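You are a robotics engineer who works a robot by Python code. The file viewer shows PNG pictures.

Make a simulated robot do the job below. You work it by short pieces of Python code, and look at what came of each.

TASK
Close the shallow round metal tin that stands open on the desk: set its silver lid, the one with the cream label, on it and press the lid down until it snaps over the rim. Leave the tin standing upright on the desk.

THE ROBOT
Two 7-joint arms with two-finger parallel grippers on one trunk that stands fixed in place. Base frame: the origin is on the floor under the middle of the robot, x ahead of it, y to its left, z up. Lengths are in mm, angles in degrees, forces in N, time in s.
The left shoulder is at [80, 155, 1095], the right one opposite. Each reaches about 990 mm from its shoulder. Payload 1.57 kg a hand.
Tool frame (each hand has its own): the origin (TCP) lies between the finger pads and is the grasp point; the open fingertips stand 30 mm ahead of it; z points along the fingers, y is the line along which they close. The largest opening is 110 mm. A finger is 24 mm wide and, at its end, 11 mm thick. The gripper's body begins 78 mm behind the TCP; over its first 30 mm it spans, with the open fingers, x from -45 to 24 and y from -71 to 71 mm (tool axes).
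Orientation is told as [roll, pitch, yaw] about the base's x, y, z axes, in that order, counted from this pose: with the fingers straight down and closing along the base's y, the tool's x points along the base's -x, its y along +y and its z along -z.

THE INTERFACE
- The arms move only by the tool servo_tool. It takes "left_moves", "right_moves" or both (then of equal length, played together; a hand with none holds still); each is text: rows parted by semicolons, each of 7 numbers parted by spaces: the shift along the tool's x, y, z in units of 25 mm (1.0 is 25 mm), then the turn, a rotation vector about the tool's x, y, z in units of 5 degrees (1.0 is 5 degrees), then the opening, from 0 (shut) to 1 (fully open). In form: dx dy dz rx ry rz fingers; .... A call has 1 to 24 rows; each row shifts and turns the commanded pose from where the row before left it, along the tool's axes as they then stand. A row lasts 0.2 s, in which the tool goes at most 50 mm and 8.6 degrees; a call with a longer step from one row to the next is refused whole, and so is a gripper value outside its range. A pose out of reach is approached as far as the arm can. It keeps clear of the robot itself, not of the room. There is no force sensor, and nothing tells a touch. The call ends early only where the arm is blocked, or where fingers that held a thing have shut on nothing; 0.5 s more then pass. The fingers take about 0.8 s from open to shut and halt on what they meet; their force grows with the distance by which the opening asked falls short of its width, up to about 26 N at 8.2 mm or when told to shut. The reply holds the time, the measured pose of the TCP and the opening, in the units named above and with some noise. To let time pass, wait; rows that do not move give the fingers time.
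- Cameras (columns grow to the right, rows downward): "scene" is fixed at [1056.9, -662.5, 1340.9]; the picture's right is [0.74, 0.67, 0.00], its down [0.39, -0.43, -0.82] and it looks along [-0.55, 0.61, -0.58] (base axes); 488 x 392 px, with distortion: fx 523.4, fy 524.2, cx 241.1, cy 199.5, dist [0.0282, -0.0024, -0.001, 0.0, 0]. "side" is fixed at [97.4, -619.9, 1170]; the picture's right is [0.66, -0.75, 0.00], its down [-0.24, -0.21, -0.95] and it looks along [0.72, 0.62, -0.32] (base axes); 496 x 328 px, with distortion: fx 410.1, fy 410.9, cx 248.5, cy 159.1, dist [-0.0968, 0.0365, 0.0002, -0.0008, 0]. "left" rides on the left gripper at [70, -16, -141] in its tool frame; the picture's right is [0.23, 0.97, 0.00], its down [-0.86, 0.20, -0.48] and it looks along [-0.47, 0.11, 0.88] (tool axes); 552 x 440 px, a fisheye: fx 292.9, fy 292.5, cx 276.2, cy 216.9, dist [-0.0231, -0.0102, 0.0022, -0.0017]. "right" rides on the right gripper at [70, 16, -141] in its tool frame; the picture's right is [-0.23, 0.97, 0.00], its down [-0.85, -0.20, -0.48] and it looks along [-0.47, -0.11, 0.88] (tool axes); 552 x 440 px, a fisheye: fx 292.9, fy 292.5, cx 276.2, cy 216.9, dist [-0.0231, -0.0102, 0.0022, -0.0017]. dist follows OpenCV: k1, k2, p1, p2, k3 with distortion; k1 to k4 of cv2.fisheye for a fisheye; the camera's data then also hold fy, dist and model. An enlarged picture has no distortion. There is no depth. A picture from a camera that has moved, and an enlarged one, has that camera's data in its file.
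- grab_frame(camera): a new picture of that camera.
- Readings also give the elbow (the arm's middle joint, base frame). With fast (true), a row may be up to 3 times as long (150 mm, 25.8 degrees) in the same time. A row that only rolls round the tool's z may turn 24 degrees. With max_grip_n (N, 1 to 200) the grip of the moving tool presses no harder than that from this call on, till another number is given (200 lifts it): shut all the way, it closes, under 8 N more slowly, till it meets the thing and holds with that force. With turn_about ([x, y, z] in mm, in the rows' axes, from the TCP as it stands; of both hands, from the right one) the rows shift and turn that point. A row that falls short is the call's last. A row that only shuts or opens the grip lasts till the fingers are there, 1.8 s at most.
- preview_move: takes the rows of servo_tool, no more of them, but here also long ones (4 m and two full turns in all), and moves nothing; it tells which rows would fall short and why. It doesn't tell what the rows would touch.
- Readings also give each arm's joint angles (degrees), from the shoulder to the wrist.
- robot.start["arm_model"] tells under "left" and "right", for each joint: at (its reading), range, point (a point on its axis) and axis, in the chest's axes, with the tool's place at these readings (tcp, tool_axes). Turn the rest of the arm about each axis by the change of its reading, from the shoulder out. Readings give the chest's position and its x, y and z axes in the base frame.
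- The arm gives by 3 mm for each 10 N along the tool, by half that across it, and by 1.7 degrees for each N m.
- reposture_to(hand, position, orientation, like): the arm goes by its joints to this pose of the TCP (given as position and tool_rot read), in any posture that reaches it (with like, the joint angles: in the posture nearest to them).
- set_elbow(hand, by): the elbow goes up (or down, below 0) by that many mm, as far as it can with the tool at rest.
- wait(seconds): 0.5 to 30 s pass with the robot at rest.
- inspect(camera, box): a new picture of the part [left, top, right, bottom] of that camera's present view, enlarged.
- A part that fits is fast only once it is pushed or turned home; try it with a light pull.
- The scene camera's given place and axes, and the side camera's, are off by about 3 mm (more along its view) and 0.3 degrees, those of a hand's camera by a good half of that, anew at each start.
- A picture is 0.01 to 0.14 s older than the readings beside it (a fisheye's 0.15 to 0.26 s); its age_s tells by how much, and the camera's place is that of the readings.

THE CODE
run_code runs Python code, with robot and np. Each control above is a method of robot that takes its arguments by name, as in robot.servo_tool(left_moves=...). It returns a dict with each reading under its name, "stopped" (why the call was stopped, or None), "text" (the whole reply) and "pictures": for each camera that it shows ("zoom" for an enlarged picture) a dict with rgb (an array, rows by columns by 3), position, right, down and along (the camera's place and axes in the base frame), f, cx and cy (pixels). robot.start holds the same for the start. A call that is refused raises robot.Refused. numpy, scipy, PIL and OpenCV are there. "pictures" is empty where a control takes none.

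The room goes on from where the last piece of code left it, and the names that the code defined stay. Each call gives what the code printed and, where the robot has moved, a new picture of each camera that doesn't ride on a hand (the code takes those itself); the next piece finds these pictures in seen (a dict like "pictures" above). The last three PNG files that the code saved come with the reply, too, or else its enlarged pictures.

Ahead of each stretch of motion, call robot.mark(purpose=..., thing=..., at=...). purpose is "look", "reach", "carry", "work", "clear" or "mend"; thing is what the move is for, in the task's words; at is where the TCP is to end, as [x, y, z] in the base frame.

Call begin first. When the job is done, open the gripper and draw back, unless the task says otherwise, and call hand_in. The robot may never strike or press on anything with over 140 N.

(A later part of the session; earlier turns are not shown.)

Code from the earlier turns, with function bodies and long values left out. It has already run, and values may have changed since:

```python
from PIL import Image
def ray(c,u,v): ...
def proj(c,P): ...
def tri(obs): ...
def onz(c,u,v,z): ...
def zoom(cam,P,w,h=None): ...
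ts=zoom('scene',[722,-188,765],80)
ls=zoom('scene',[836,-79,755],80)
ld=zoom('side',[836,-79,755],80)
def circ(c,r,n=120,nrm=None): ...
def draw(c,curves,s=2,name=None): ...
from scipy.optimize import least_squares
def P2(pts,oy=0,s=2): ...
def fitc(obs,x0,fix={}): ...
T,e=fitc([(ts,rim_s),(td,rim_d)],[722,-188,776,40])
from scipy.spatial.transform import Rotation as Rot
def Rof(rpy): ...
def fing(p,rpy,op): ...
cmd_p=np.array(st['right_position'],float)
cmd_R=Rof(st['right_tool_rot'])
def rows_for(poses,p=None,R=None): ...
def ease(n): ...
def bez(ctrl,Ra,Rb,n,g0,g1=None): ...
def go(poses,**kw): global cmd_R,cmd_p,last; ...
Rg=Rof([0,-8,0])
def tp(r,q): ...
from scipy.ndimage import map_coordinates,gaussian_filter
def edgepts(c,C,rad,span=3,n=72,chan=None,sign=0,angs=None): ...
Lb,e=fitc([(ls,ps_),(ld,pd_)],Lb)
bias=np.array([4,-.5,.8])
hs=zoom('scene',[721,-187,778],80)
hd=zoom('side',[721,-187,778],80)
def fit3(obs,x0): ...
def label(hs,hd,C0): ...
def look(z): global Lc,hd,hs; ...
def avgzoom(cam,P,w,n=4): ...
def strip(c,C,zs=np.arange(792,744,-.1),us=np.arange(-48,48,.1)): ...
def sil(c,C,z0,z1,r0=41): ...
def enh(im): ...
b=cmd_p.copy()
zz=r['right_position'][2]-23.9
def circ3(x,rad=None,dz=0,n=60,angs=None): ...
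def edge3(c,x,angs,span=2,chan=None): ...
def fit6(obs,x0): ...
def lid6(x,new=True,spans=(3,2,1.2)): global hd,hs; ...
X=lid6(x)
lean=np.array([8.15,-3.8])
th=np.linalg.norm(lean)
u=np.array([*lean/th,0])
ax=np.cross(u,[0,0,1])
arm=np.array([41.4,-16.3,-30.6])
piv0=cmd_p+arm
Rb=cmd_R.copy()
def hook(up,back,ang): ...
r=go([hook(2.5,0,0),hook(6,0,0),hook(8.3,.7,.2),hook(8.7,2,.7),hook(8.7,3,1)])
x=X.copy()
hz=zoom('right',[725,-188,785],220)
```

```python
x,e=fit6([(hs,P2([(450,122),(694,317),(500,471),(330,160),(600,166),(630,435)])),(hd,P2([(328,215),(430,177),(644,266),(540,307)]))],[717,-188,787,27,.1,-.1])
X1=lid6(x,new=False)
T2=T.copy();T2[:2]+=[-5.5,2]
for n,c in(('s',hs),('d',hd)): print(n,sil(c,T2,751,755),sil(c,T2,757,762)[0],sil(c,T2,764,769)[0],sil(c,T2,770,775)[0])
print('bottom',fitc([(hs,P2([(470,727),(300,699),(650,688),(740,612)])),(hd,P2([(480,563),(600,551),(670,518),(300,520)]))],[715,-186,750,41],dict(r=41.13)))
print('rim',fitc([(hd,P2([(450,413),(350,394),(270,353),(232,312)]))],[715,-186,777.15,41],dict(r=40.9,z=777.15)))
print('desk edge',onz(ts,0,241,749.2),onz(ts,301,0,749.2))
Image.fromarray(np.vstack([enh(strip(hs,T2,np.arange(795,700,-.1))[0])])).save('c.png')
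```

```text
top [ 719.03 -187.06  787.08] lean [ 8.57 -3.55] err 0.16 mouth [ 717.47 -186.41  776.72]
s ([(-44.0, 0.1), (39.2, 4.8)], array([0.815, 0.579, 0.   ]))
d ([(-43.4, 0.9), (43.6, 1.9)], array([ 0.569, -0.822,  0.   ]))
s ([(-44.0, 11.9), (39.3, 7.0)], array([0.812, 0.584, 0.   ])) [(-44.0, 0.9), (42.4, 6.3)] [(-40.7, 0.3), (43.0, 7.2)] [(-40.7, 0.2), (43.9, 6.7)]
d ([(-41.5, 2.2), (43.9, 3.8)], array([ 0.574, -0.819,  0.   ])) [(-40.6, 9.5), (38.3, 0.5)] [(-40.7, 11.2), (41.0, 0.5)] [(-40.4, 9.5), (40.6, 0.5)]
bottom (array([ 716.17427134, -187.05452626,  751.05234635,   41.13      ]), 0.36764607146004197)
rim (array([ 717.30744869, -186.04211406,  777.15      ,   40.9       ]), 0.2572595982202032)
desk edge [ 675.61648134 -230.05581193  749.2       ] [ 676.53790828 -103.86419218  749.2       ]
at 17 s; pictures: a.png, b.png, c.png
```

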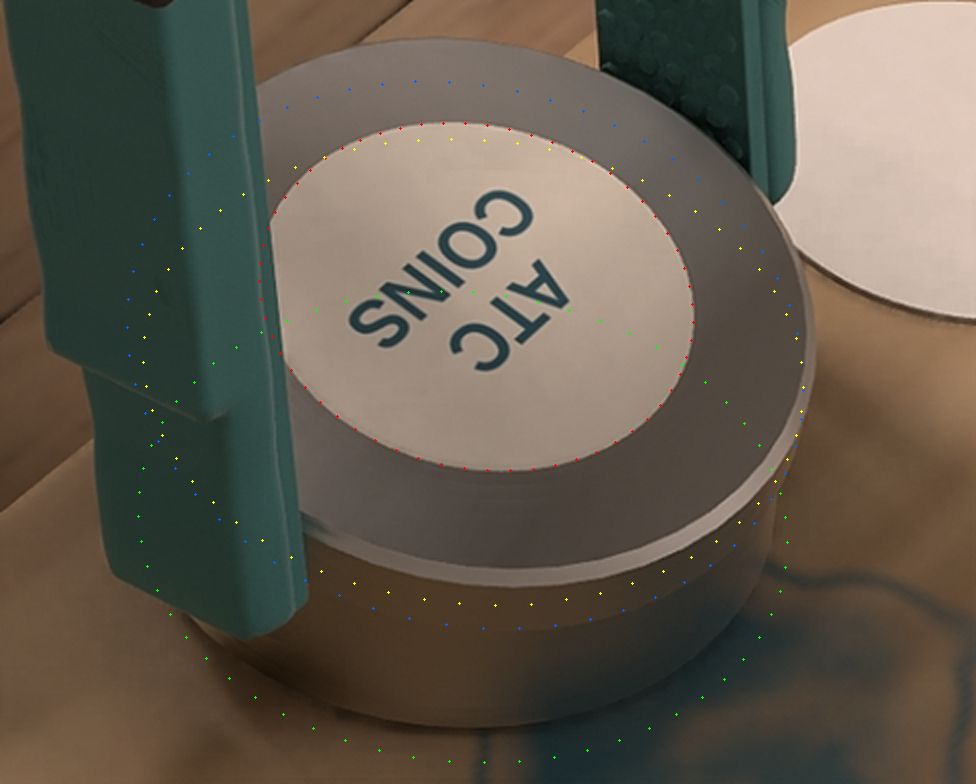

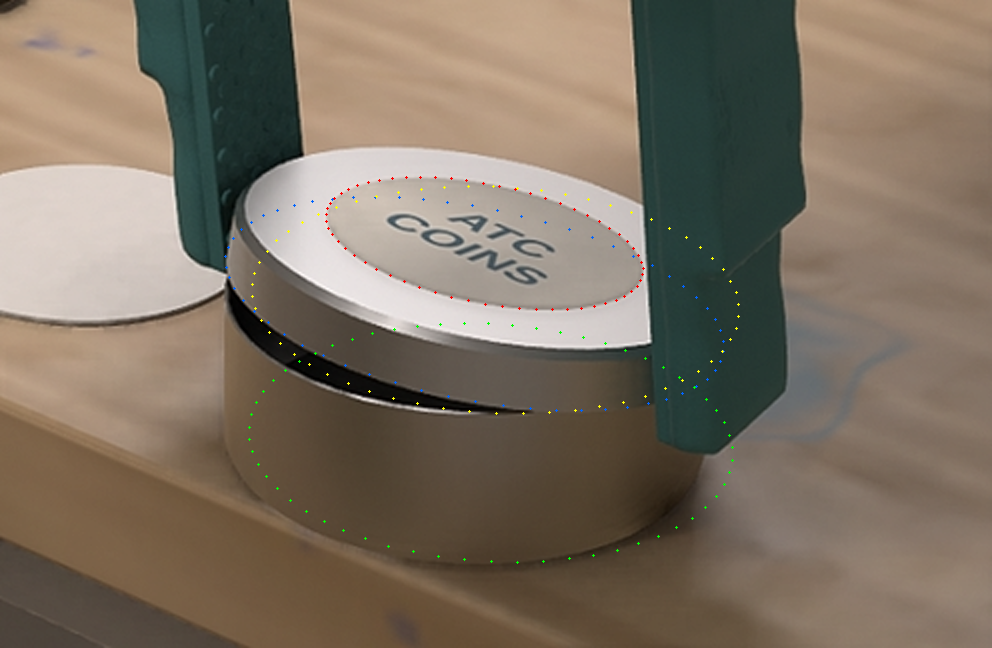

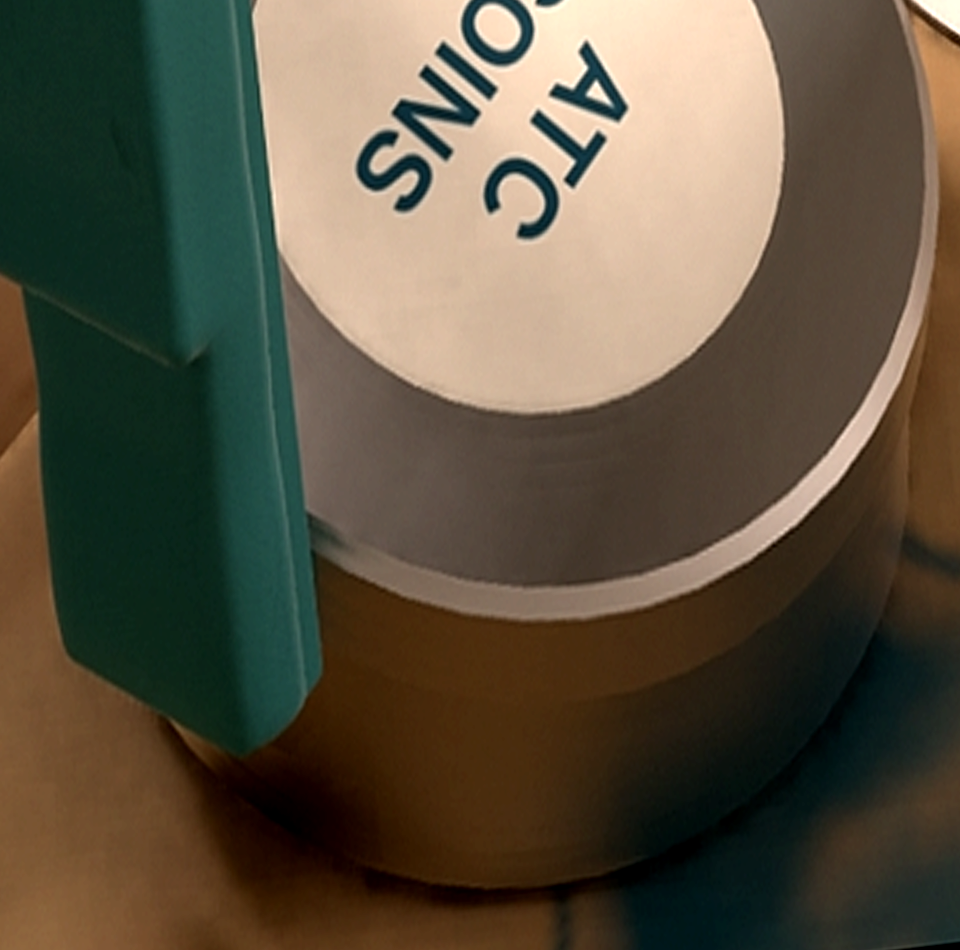

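```python
T2[:2]=[715.9,-186.15]
for n,c,pts in(('s',hs,[(470,727),(300,699),(650,688),(740,612)]),('d',hd,[(480,563),(600,551),(670,518),(300,520)])):
    print(n,[round(fitc([(c,P2([p]))],[*T2[:2],750,41.13],dict(x=T2[0],y=T2[1],r=41.13))[0][2],2) for p in pts])
print('rim',[round(fitc([(hd,P2([p]))],[*T2[:2],777,40.9],dict(x=T2[0],y=T2[1],r=40.9))[0][2],2) for p in [(450,413),(350,394),(270,353)]])
cur=[circ([*T2[:2],750],41.13,90),circ(T2[:3],41,90)]
def E(c):
    d=dict(c);d['rgb']=np.clip((c['rgb'].astype(float)-15)*1.9,0,255).astype(np.uint8);return d
draw(E(hs),cur,s=3,name='a.png');draw(E(hd),cur,s=3,name='b.png');
```

```text
s [np.float64(750.96), np.float64(750.03), np.float64(750.39), np.float64(749.94)]
d [np.float64(750.78), np.float64(750.14), np.float64(750.04), np.float64(751.58)]
rim [np.float64(777.81), np.float64(777.99), np.float64(778.81)]
at 17 s; pictures: a.png, b.png
```

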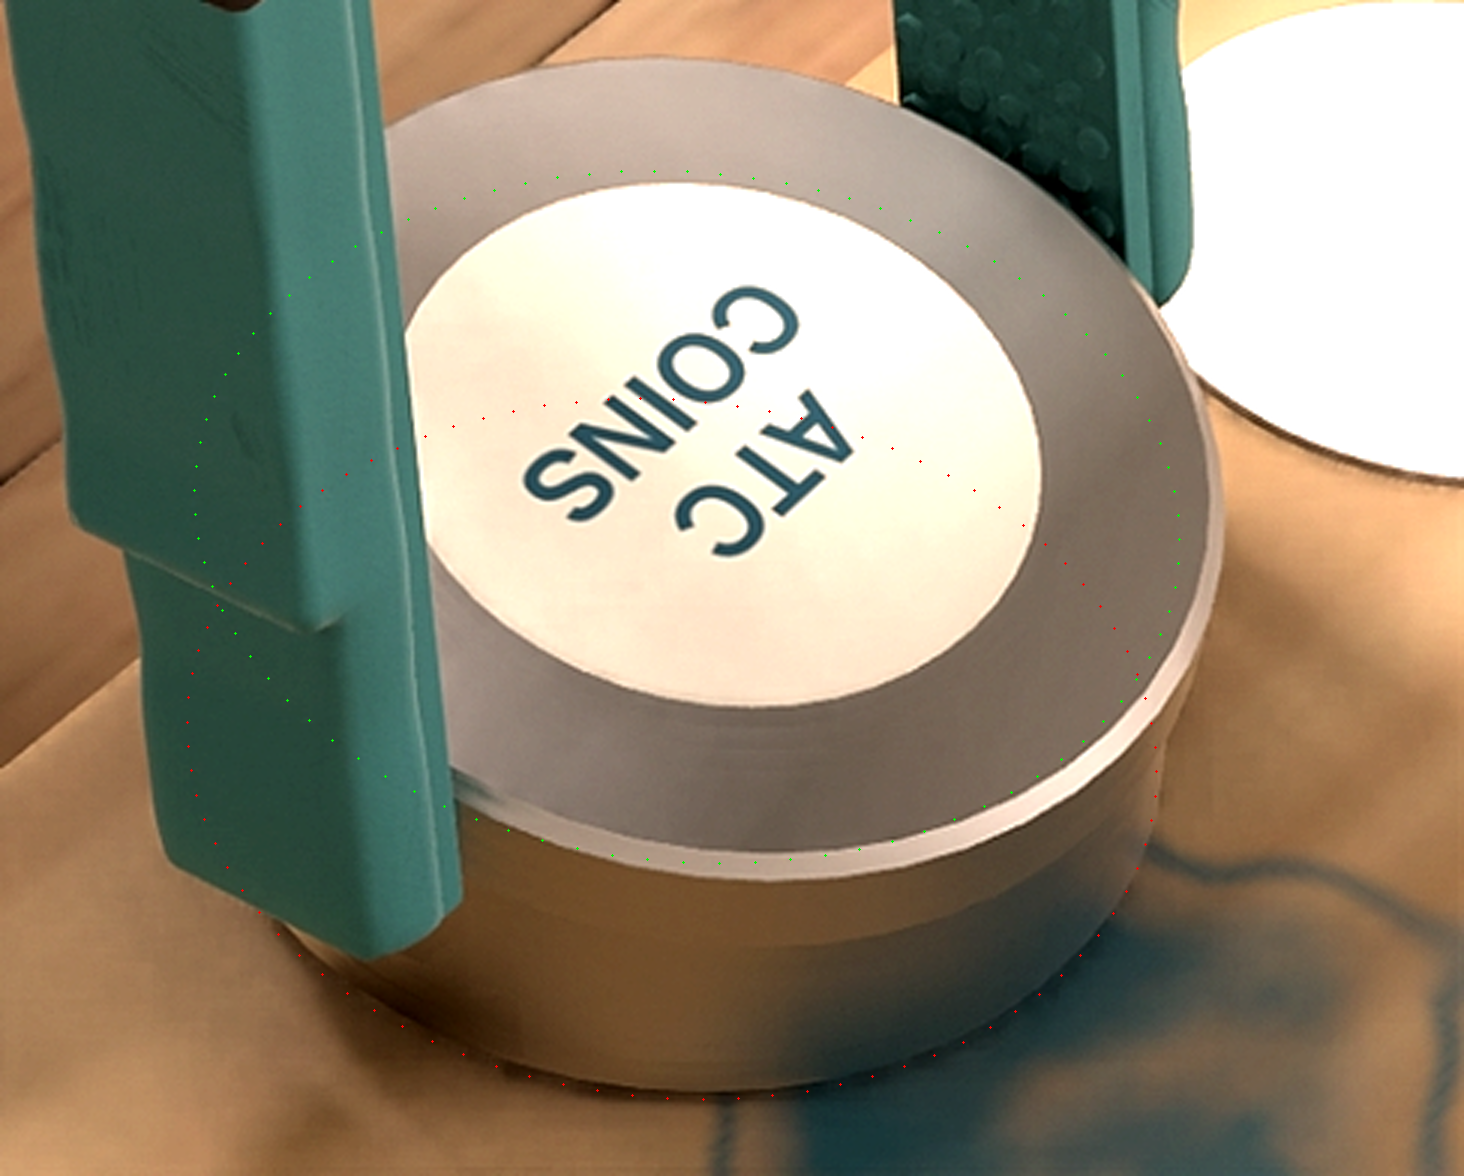

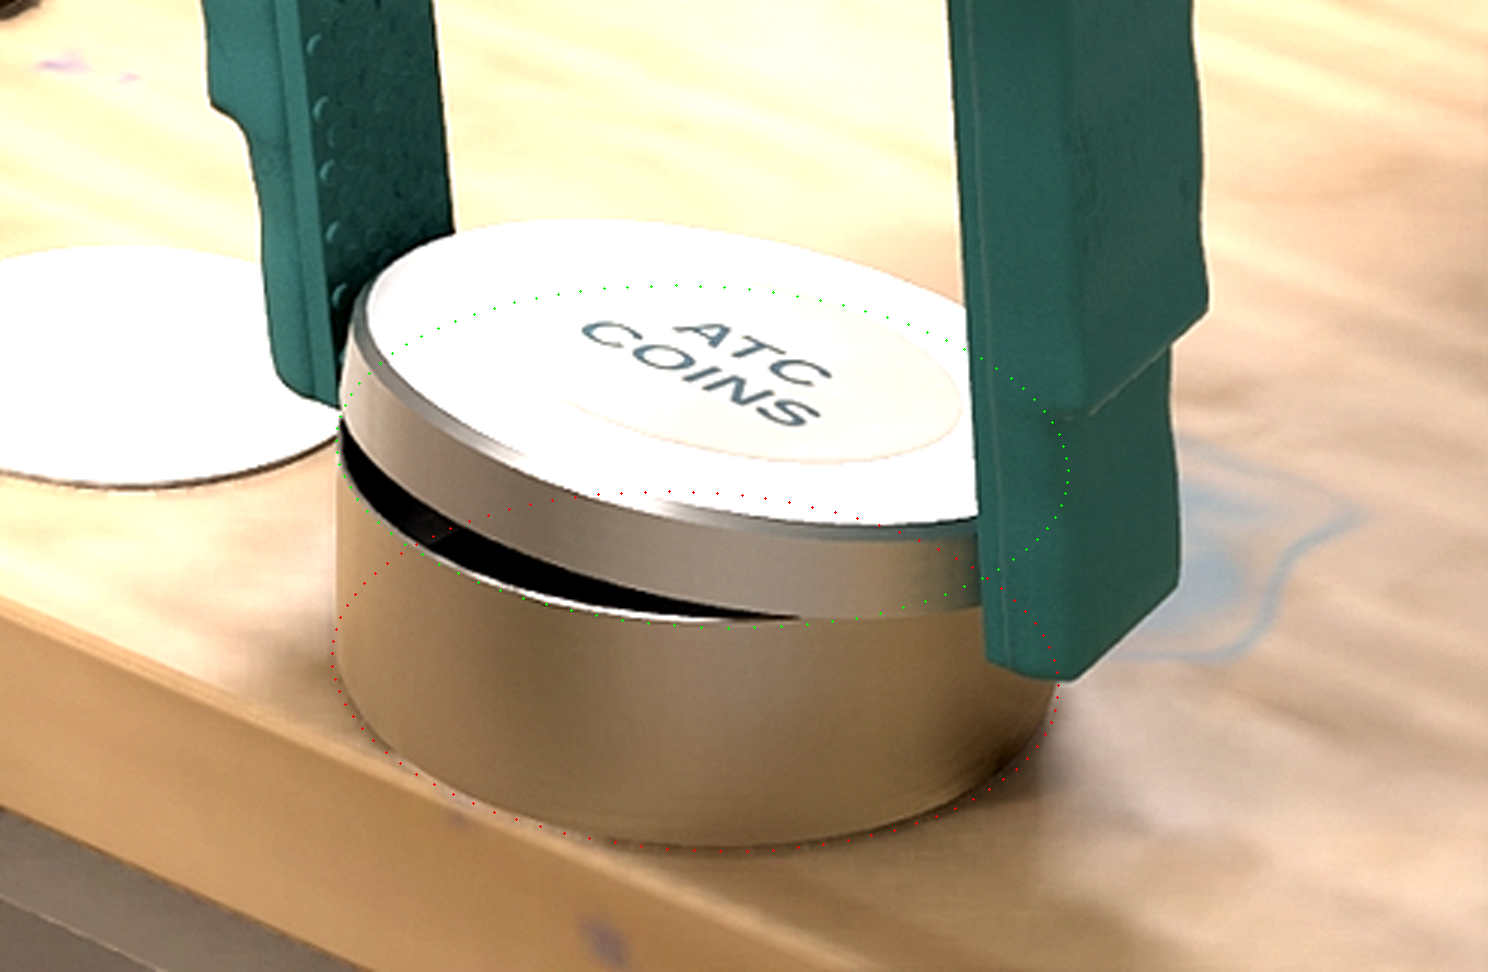

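```python
lean=np.array([8.27,-3.57]);th=np.linalg.norm(lean);u=np.array([*lean/th,0]);ax=np.cross(u,[0,0,1])
arm=np.array([-3.8,3.1,-23.6]);piv0=cmd_p+arm;Rb=cmd_R.copy()
ps=[hook(.7,-3,0),hook(.7,-8,0),hook(-.8,-10,.3),hook(-2.2,-10,1.5),hook(-2.4,-10,3.3),hook(-2.4,-10,5),hook(-1.6,-10,5.5),hook(-.3,-10,5.5),hook(.6,-10,5.2)]
robot.mark(purpose='mend',thing='silver lid, centred and level on the tin',at=list((ps[-1][0]+[0,1,2]).round(1)))
r=go(ps)
x=np.array([727.3,-190.6,788.4,27,np.tan(np.radians(3.8)),np.tan(np.radians(-1.5))])
T[:2]=T2[:2]+10*u[:2]
X2=lid6(x,spans=(4,3,2,1.2))
hz=zoom('right',[730,-190,785],220);draw(hz,[],name='c.png');
```

```text
cmd [ 724.8 -191.7  802.5] stopped None 19.0 [725.9, -190.0, 803.2] [-2.5, -14.1, 0.4] 88.1 [-0.6, 53.7, -5.9, 88.6, -15.2, 23.6, 9.8]
top [ 727.16 -190.15  788.47] lean [ 3.62 -1.3 ] err 0.09 mouth [ 726.5  -189.91  778.  ]
s ([(-44.0, 0.2), (38.8, 4.3)], array([0.818, 0.575, 0.   ]))
d ([(-42.6, 5.3), (39.2, 2.4)], array([ 0.565, -0.825,  0.   ]))
at 19 s; pictures: scene, side, a.png, b.png, c.png
```

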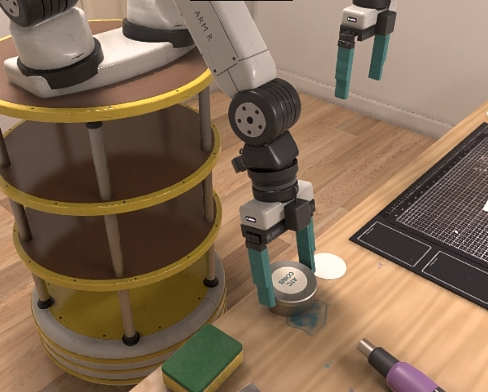

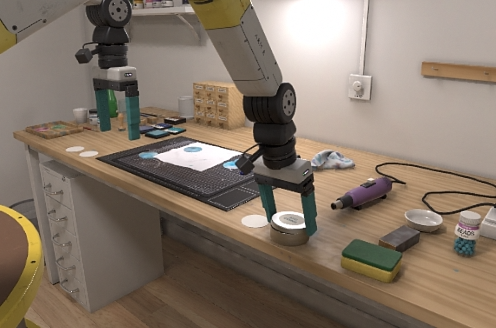

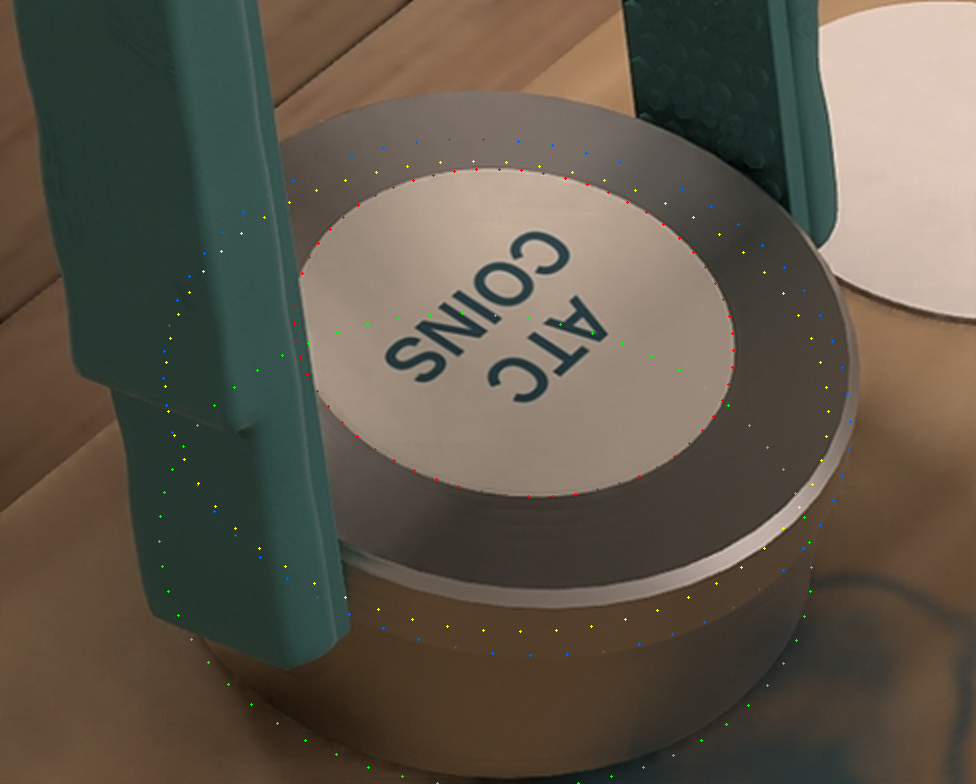

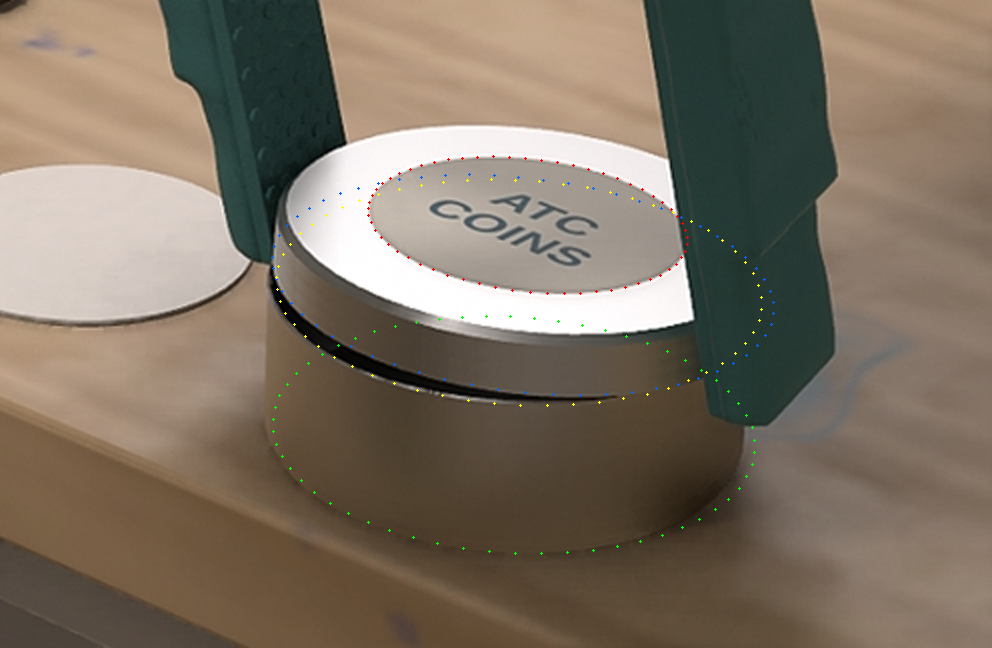

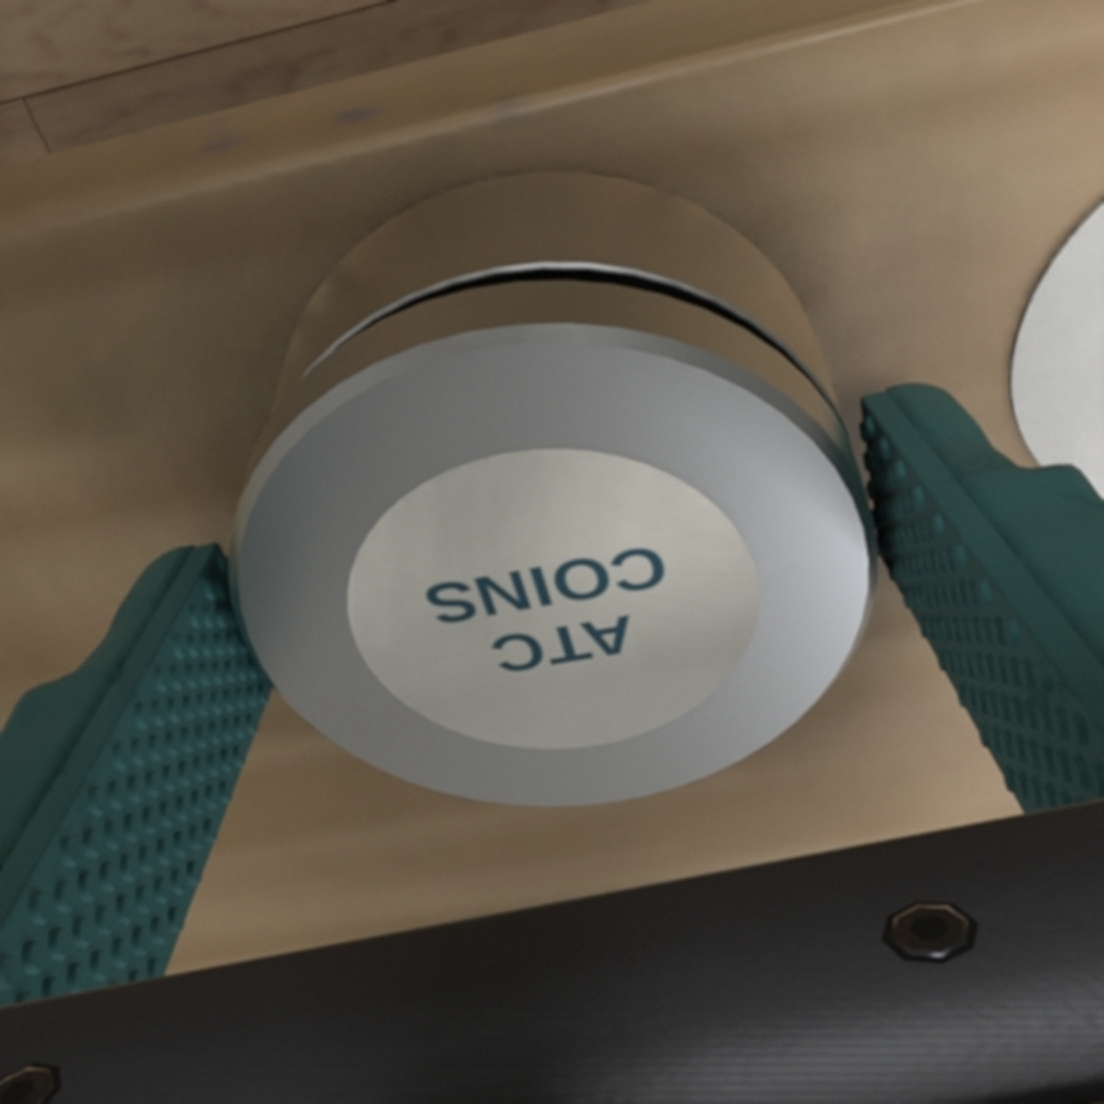

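```python
def tinpos(show=True):
    global T
    for k in range(2):
        (a,b),l1=sil(hs,T,758,766);(c,d),l2=sil(hd,T,757,768);(c2,d2),_=sil(hd,T,752,757)
        print(b,c,d2)
        T[:2]+=np.linalg.solve(np.array([l1[:2],l2[:2]]),[b[0]-41.2,c[0]+40.85])
    print('tin',T.round(2))
tinpos()
cur=[circ([*T[:2],750],41.13,90),circ(T[:3],41,90)]
draw(E(hs),cur,s=2,name='a.png');draw(E(hd),cur,s=2,name='b.png');
Image.fromarray(np.vstack([enh(strip(hs,T)[0]),enh(strip(hd,T)[0])])).save('c.png')
```

```text
(41.2, 4.4) (-42.6, 7.7) (39.2, 3.9)
(41.3, 4.7) (-40.9, 7.7) (40.9, 3.7)
tin [ 724.13 -188.58  777.16   41.13]
at 19 s; pictures: a.png, b.png, c.png
```

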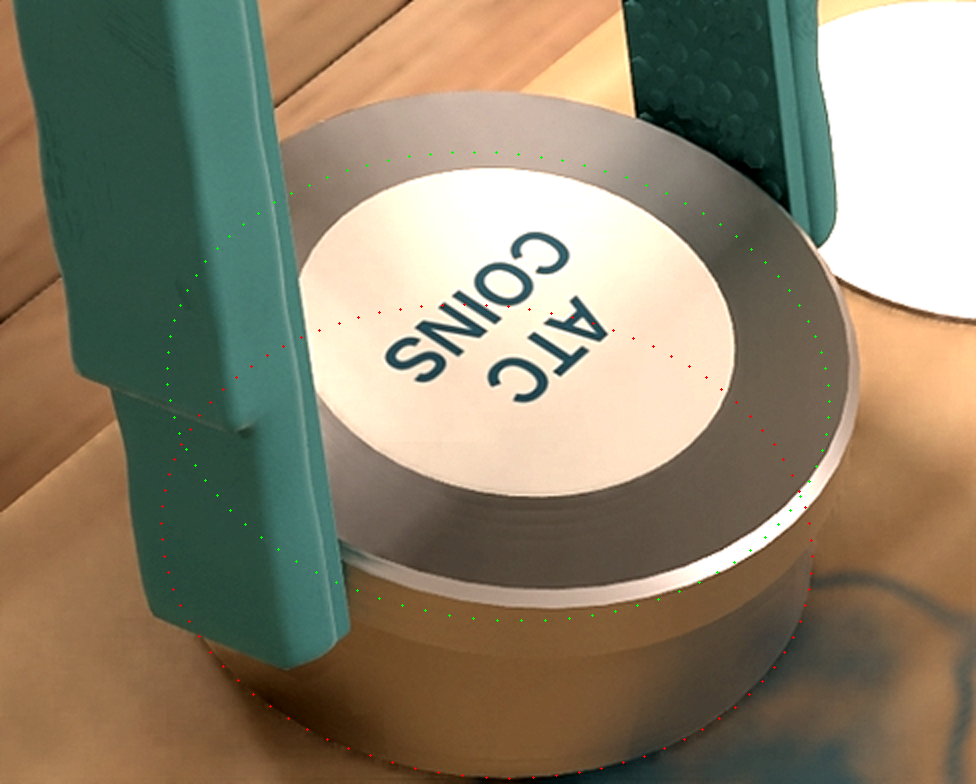

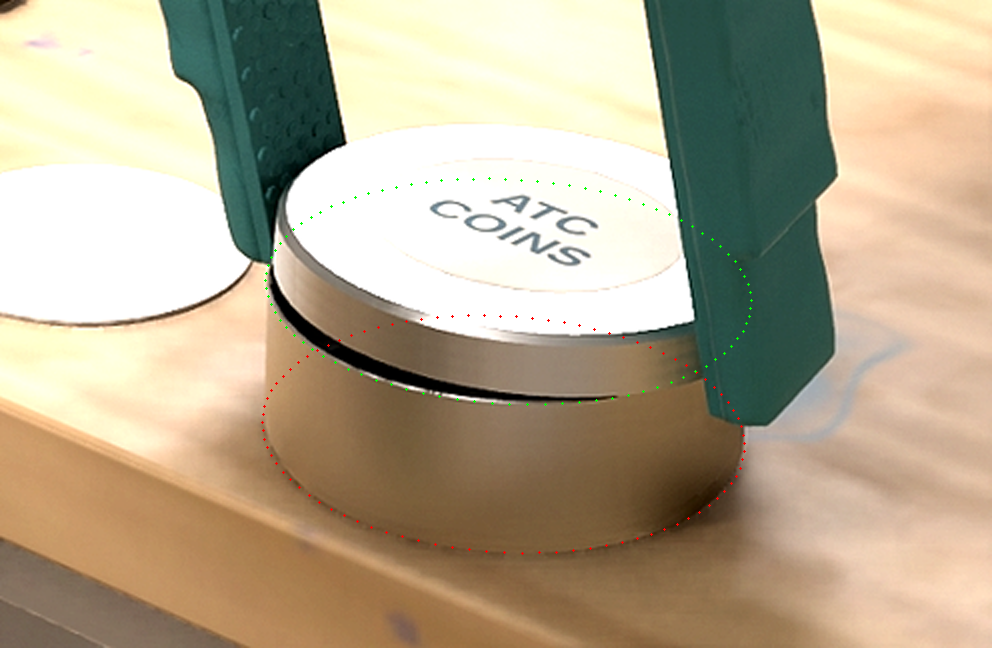

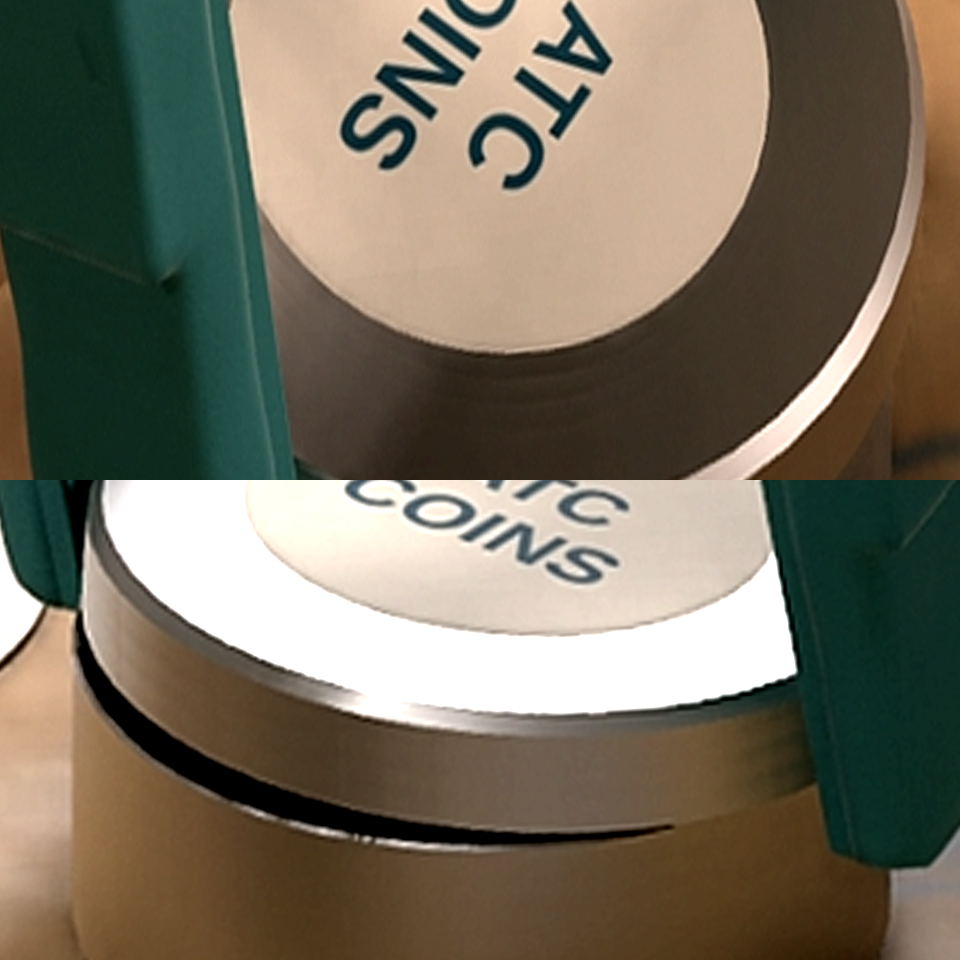

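```python
u=np.array([.89,-.456,0]);ax=np.cross(u,[0,0,1])
tcp_c=np.array(r['right_position'])-bias
print('top-tcp in tool',cmd_R.T@(X2[:3]-tcp_c))
arm=np.array([726.5,-189.9,778.0])-tcp_c;piv0=cmd_p+arm;Rb=cmd_R.copy()
r=go([hook(.2,.8,-.7),hook(.3,2.3,-1.5),hook(.2,3.7,-1.8),hook(0,4.4,-1.8)])
x=np.array([723.5,-188.3,788.4,27,np.tan(np.radians(5.2)),np.tan(np.radians(-2.1))])
T[:2]-=1.4*u[:2]
X3=lid6(x,spans=(4,3,2,1.2));tinpos()
cur=[circ([*T[:2],750],41.13,90),circ(T[:3],41,90),circ3(X3)]
draw(E(hs),cur,s=2,name='a.png');draw(hd,cur,s=2,name='b.png');
```

```text
top-tcp in tool [-1.81678934 -0.03425206 14.79004162]
cmd [ 721.6 -190.1  802.6] stopped None 20.2 [719.9, -187.6, 802.9] [-1.5, -12.5, 0.1] 88.1 [0.5, 53.6, -4.4, 88.0, -14.5, 25.9, 8.7]
top [ 722.   -188.38  789.08] lean [ 5.35 -2.32] err 0.11 mouth [ 721.02 -187.95  778.64]
s ([(-39.7, 0.1), (39.1, 3.5)], array([0.818, 0.576, 0.   ]))
d ([(-42.9, 8.4), (43.8, 1.9)], array([ 0.568, -0.823,  0.   ]))
(38.0, 4.2) (-42.9, 9.0) (42.4, 2.9)
(41.4, 4.5) (-40.6, 9.3) (41.0, 3.9)
tin [ 719.38 -188.18  777.16   41.13]
at 20 s; pictures: scene, side, a.png, b.png
```

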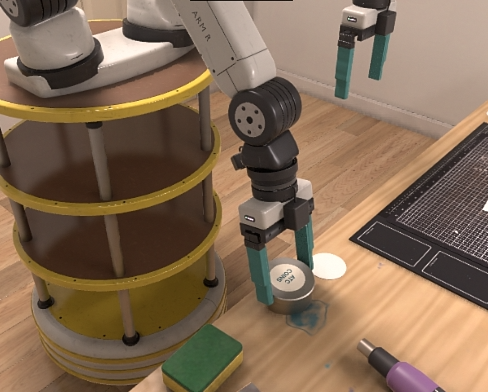

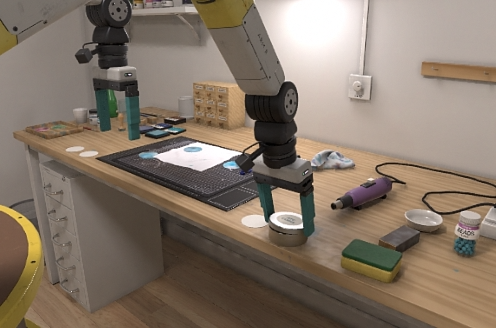

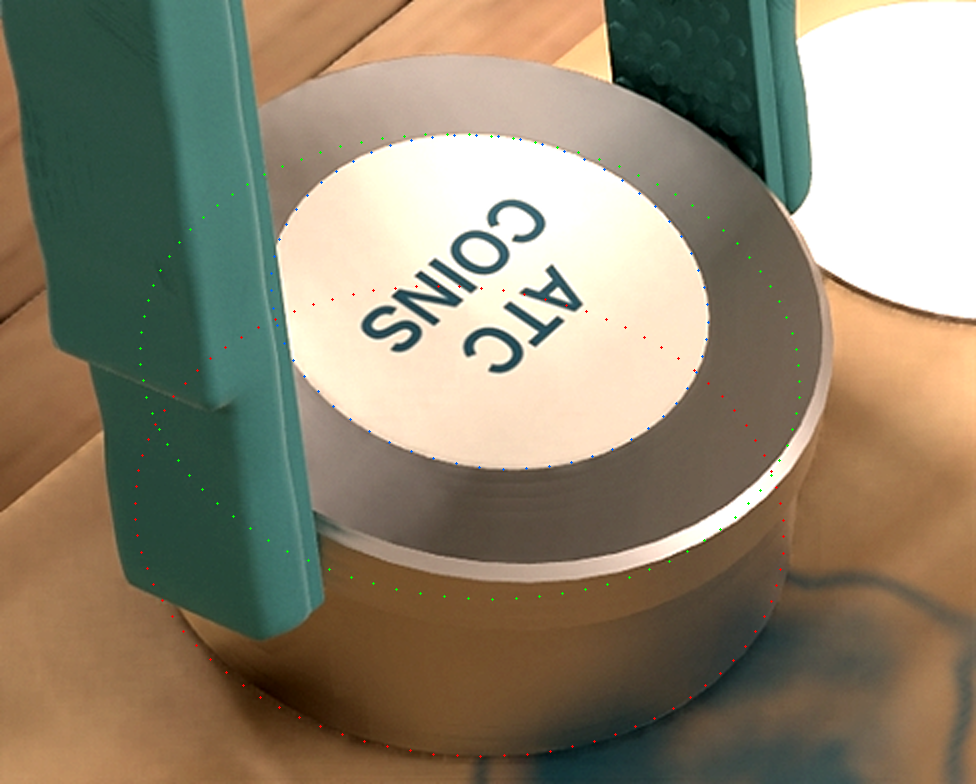

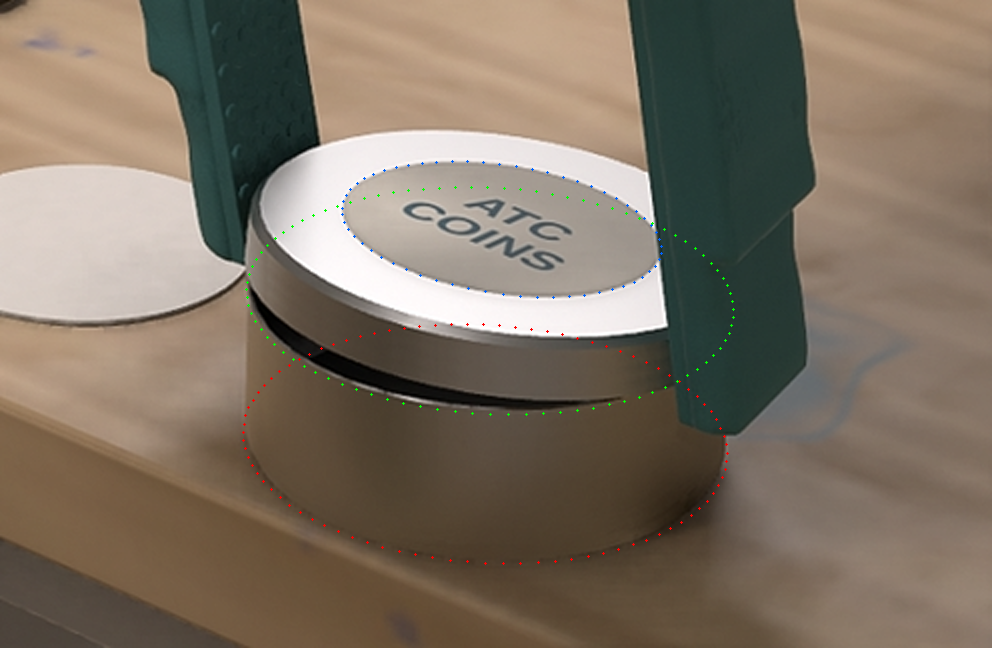

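```python
T[:2]+=1.3*np.array([.818,.576])
def prof(c,z0,z1,a,b):
    im,lat,us,zs=strip(c,T);m=(zs>=z0)&(zs<=z1);pr=gaussian_filter(im[m].astype(float).mean(0),(1,0));g=np.linalg.norm(np.gradient(pr,axis=0),axis=1)
    return [(round(float(us[i]),1),round(float(g[i]),1)) for i in range(1,len(us)-1) if a<us[i]<b and g[i]>g[i-1] and g[i]>=g[i+1] and g[i]>1.5]
print(prof(hs,752,757,38,45),prof(hs,757,764,38,45),prof(hd,757,768,-45,-38),prof(hd,751,755,38,45),T)
cur=[circ([*T[:2],750],41.13,90),circ(T[:3],41,90),circ3(X3)]
draw(E(hs),cur,s=2,name='a.png');draw(hd,cur,s=2,name='b.png');
```

```text
[(40.2, 2.6), (40.9, 4.0)] [(38.3, 5.0), (39.9, 5.3)] [(-40.9, 9.9)] [(40.9, 6.5), (42.7, 1.6), (43.7, 3.3), (44.3, 3.7), (44.7, 3.3)] [ 720.44194746 -187.4270305   777.16394033   41.13408227]
at 20 s; pictures: a.png, b.png
```

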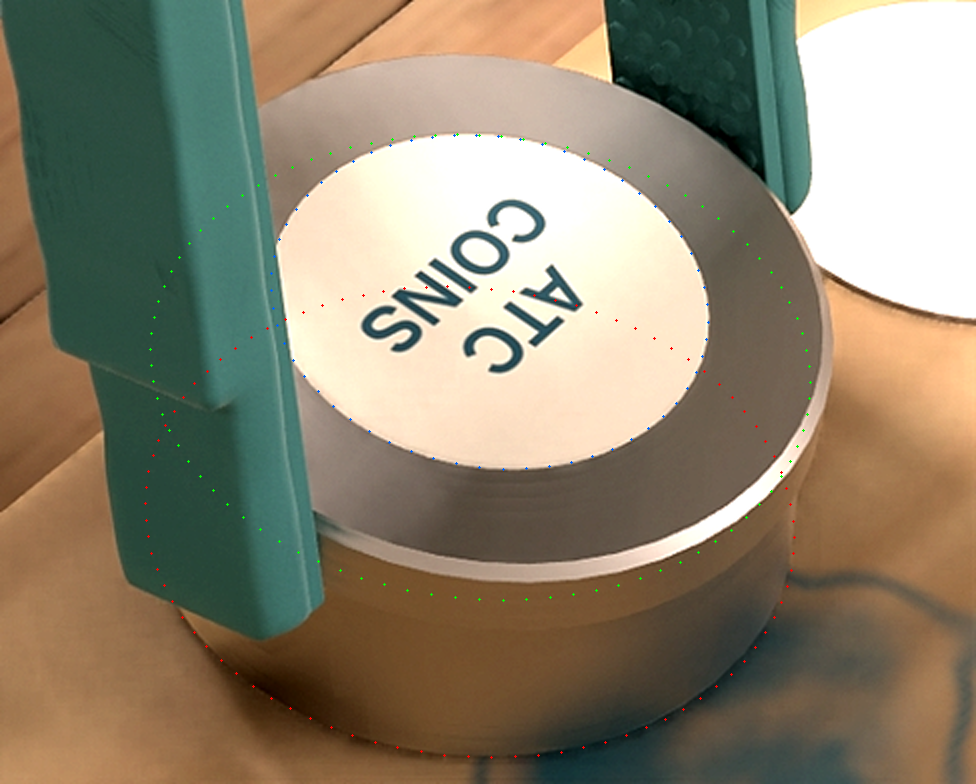

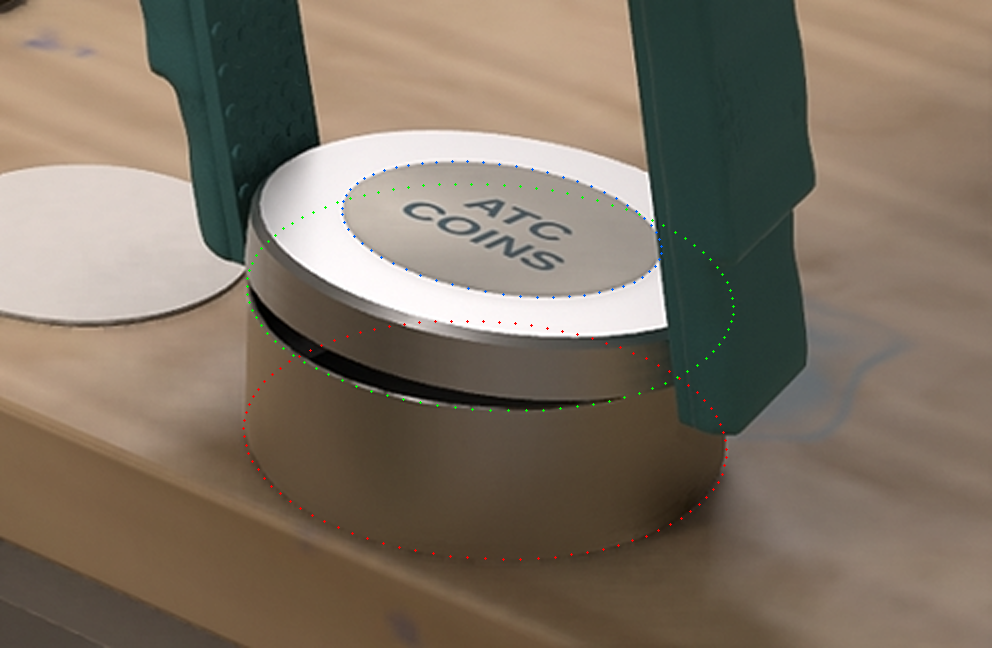

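```python
lean=np.array([5.35-.3,-2.32]);th=np.linalg.norm(lean);u=np.array([*lean/th,0]);ax=np.cross(u,[0,0,1])
top_t=np.array([-2.2,-.2,14.7])
nn=np.array([X3[4],X3[5],1]);nn/=np.linalg.norm(nn)
arm=cmd_R@top_t-10.5*nn;piv0=cmd_p+arm;Rb=cmd_R.copy()
ps=[hook(m-1.5,b,th-t) for m,t,b in[(.7,5.3,1.5),(-.4,4.6,2.6),(-1.6,3.6,3.6),(-2.7,2.4,4.4),(-3.7,1.1,4.8),(-4.5,0,4.8)]]
robot.mark(purpose='work',thing='press the lid onto the tin',at=list((ps[-1][0]+[0,1,2]).round(1)))
r=go(ps)
x=np.array([716.7,-186,r['right_position'][2]-14.8,27,0,0])
T[:2]=[716.7,-186]
X4=lid6(x,spans=(4,3,2,1.2))
print(prof(hs,752,757,38,45),prof(hs,757,764,38,45),prof(hd,757,768,-45,-38),prof(hd,751,755,38,45),T)
hz=zoom('right',[722,-186,780],220);draw(hz,[],name='c.png');
```

```text
cmd [ 715.1 -187.1  796.1] stopped None 21.7 [715.4, -185.8, 802.3] [-4.2, -17.3, 0.9] 88.1 [-4.5, 52.6, -10.0, 93.7, -16.2, 16.8, 13.0]
top [ 719.03 -186.53  788.01] lean [0.42 0.23] err 0.09 mouth [ 718.95 -186.57  777.51]
s ([(-43.2, 0.2), (42.4, 6.1)], array([0.814, 0.581, 0.   ]))
d ([(-39.8, 5.5), (42.0, 2.9)], array([ 0.574, -0.819,  0.   ]))
[(41.8, 2.1), (42.4, 7.2)] [(38.2, 6.6), (38.9, 5.9), (39.8, 4.8), (40.1, 4.8), (42.4, 2.9)] [(-40.4, 1.6), (-39.7, 9.8)] [(42.0, 10.6), (44.6, 3.4)] [ 716.7        -186.          777.16394033   41.13408227]
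at 22 s; pictures: scene, side, a.png, b.png, c.png
```

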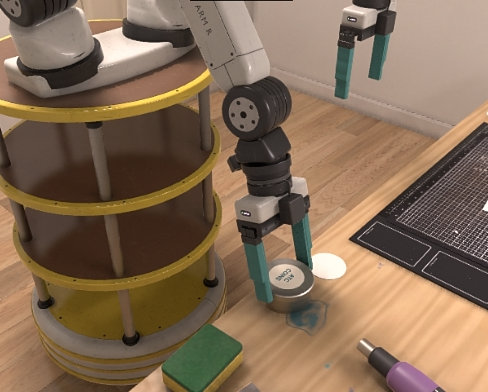

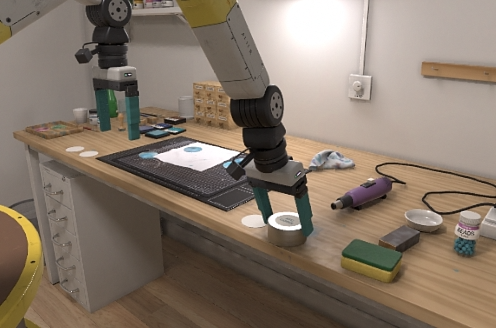

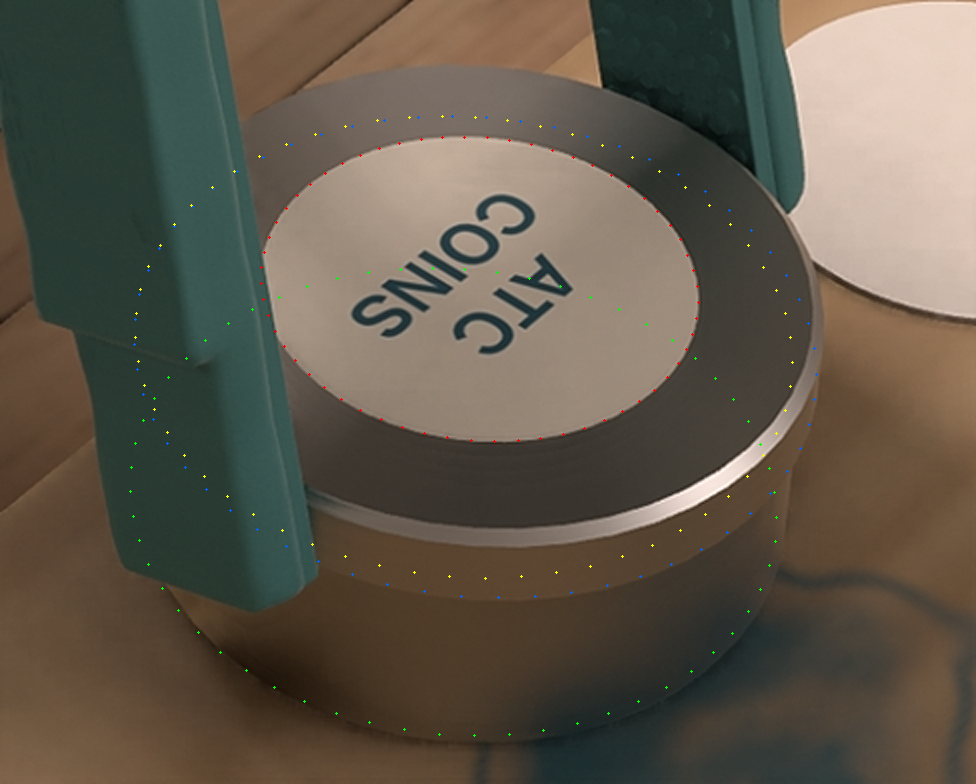

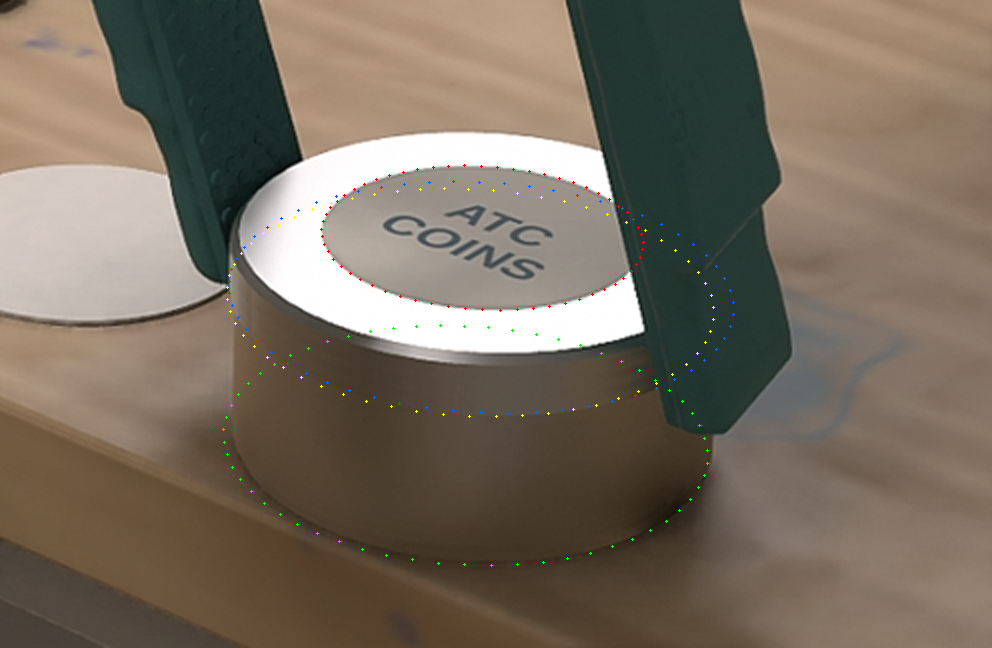

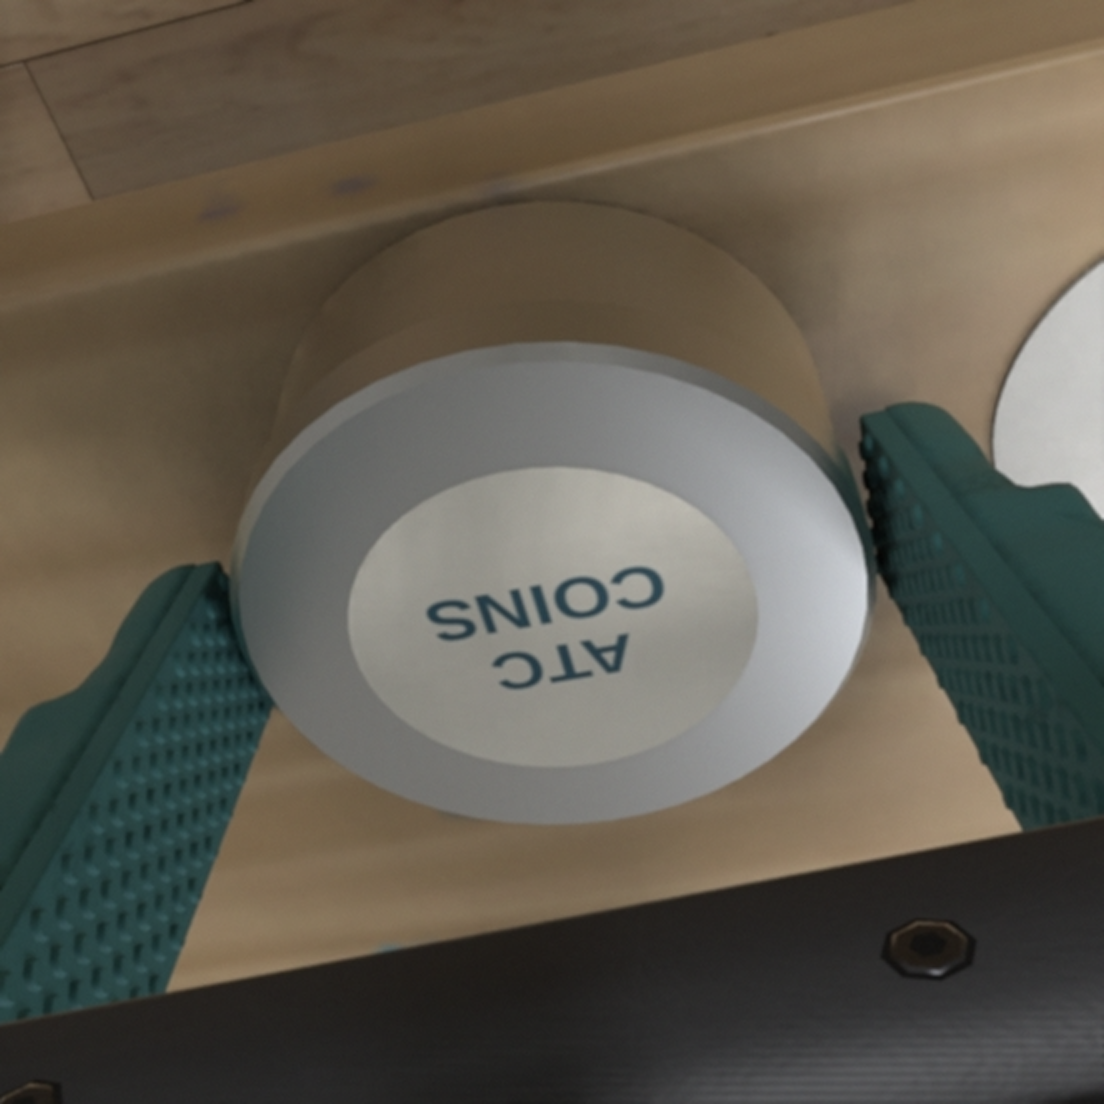

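```python
T[:2]=[718.32,-186.22]
print('tin',prof(hs,752,757,40,45),prof(hd,757,768,-45,-38),prof(hd,751,755,38,43))
print('lid',prof(hs,778,785,40,46),prof(hd,778,781,-46,-38))
Tk=T.copy();T[:2]=Lb[:2]
print('lid on desk, about label centre',prof(ls,750,757,-46,-40),prof(ls,750,757,40,46),prof(ld,750,756,-46,-40),prof(ld,750,756,40,46))
T[:]=Tk
Image.fromarray(np.vstack([enh(strip(hs,T)[0]),enh(strip(hd,T)[0])])).save('c.png')
```

```text
tin [(40.5, 1.9), (41.1, 6.6)] [(-41.6, 1.6), (-40.9, 9.7)] [(40.9, 7.8)]
lid [(41.5, 13.4), (43.2, 4.5)] [(-43.5, 2.0), (-42.5, 6.1), (-41.9, 33.2), (-41.3, 7.6), (-40.6, 8.5), (-39.8, 3.0), (-39.2, 1.6)]
lid on desk, about label centre [(-42.7, 6.2)] [(40.8, 3.3), (42.7, 7.5), (45.6, 1.9)] [(-42.4, 7.5), (-41.4, 1.9), (-40.3, 9.7)] [(40.1, 10.6), (41.5, 2.0), (42.2, 6.6), (43.8, 1.7), (45.0, 2.4)]
at 22 s; pictures: c.png
```

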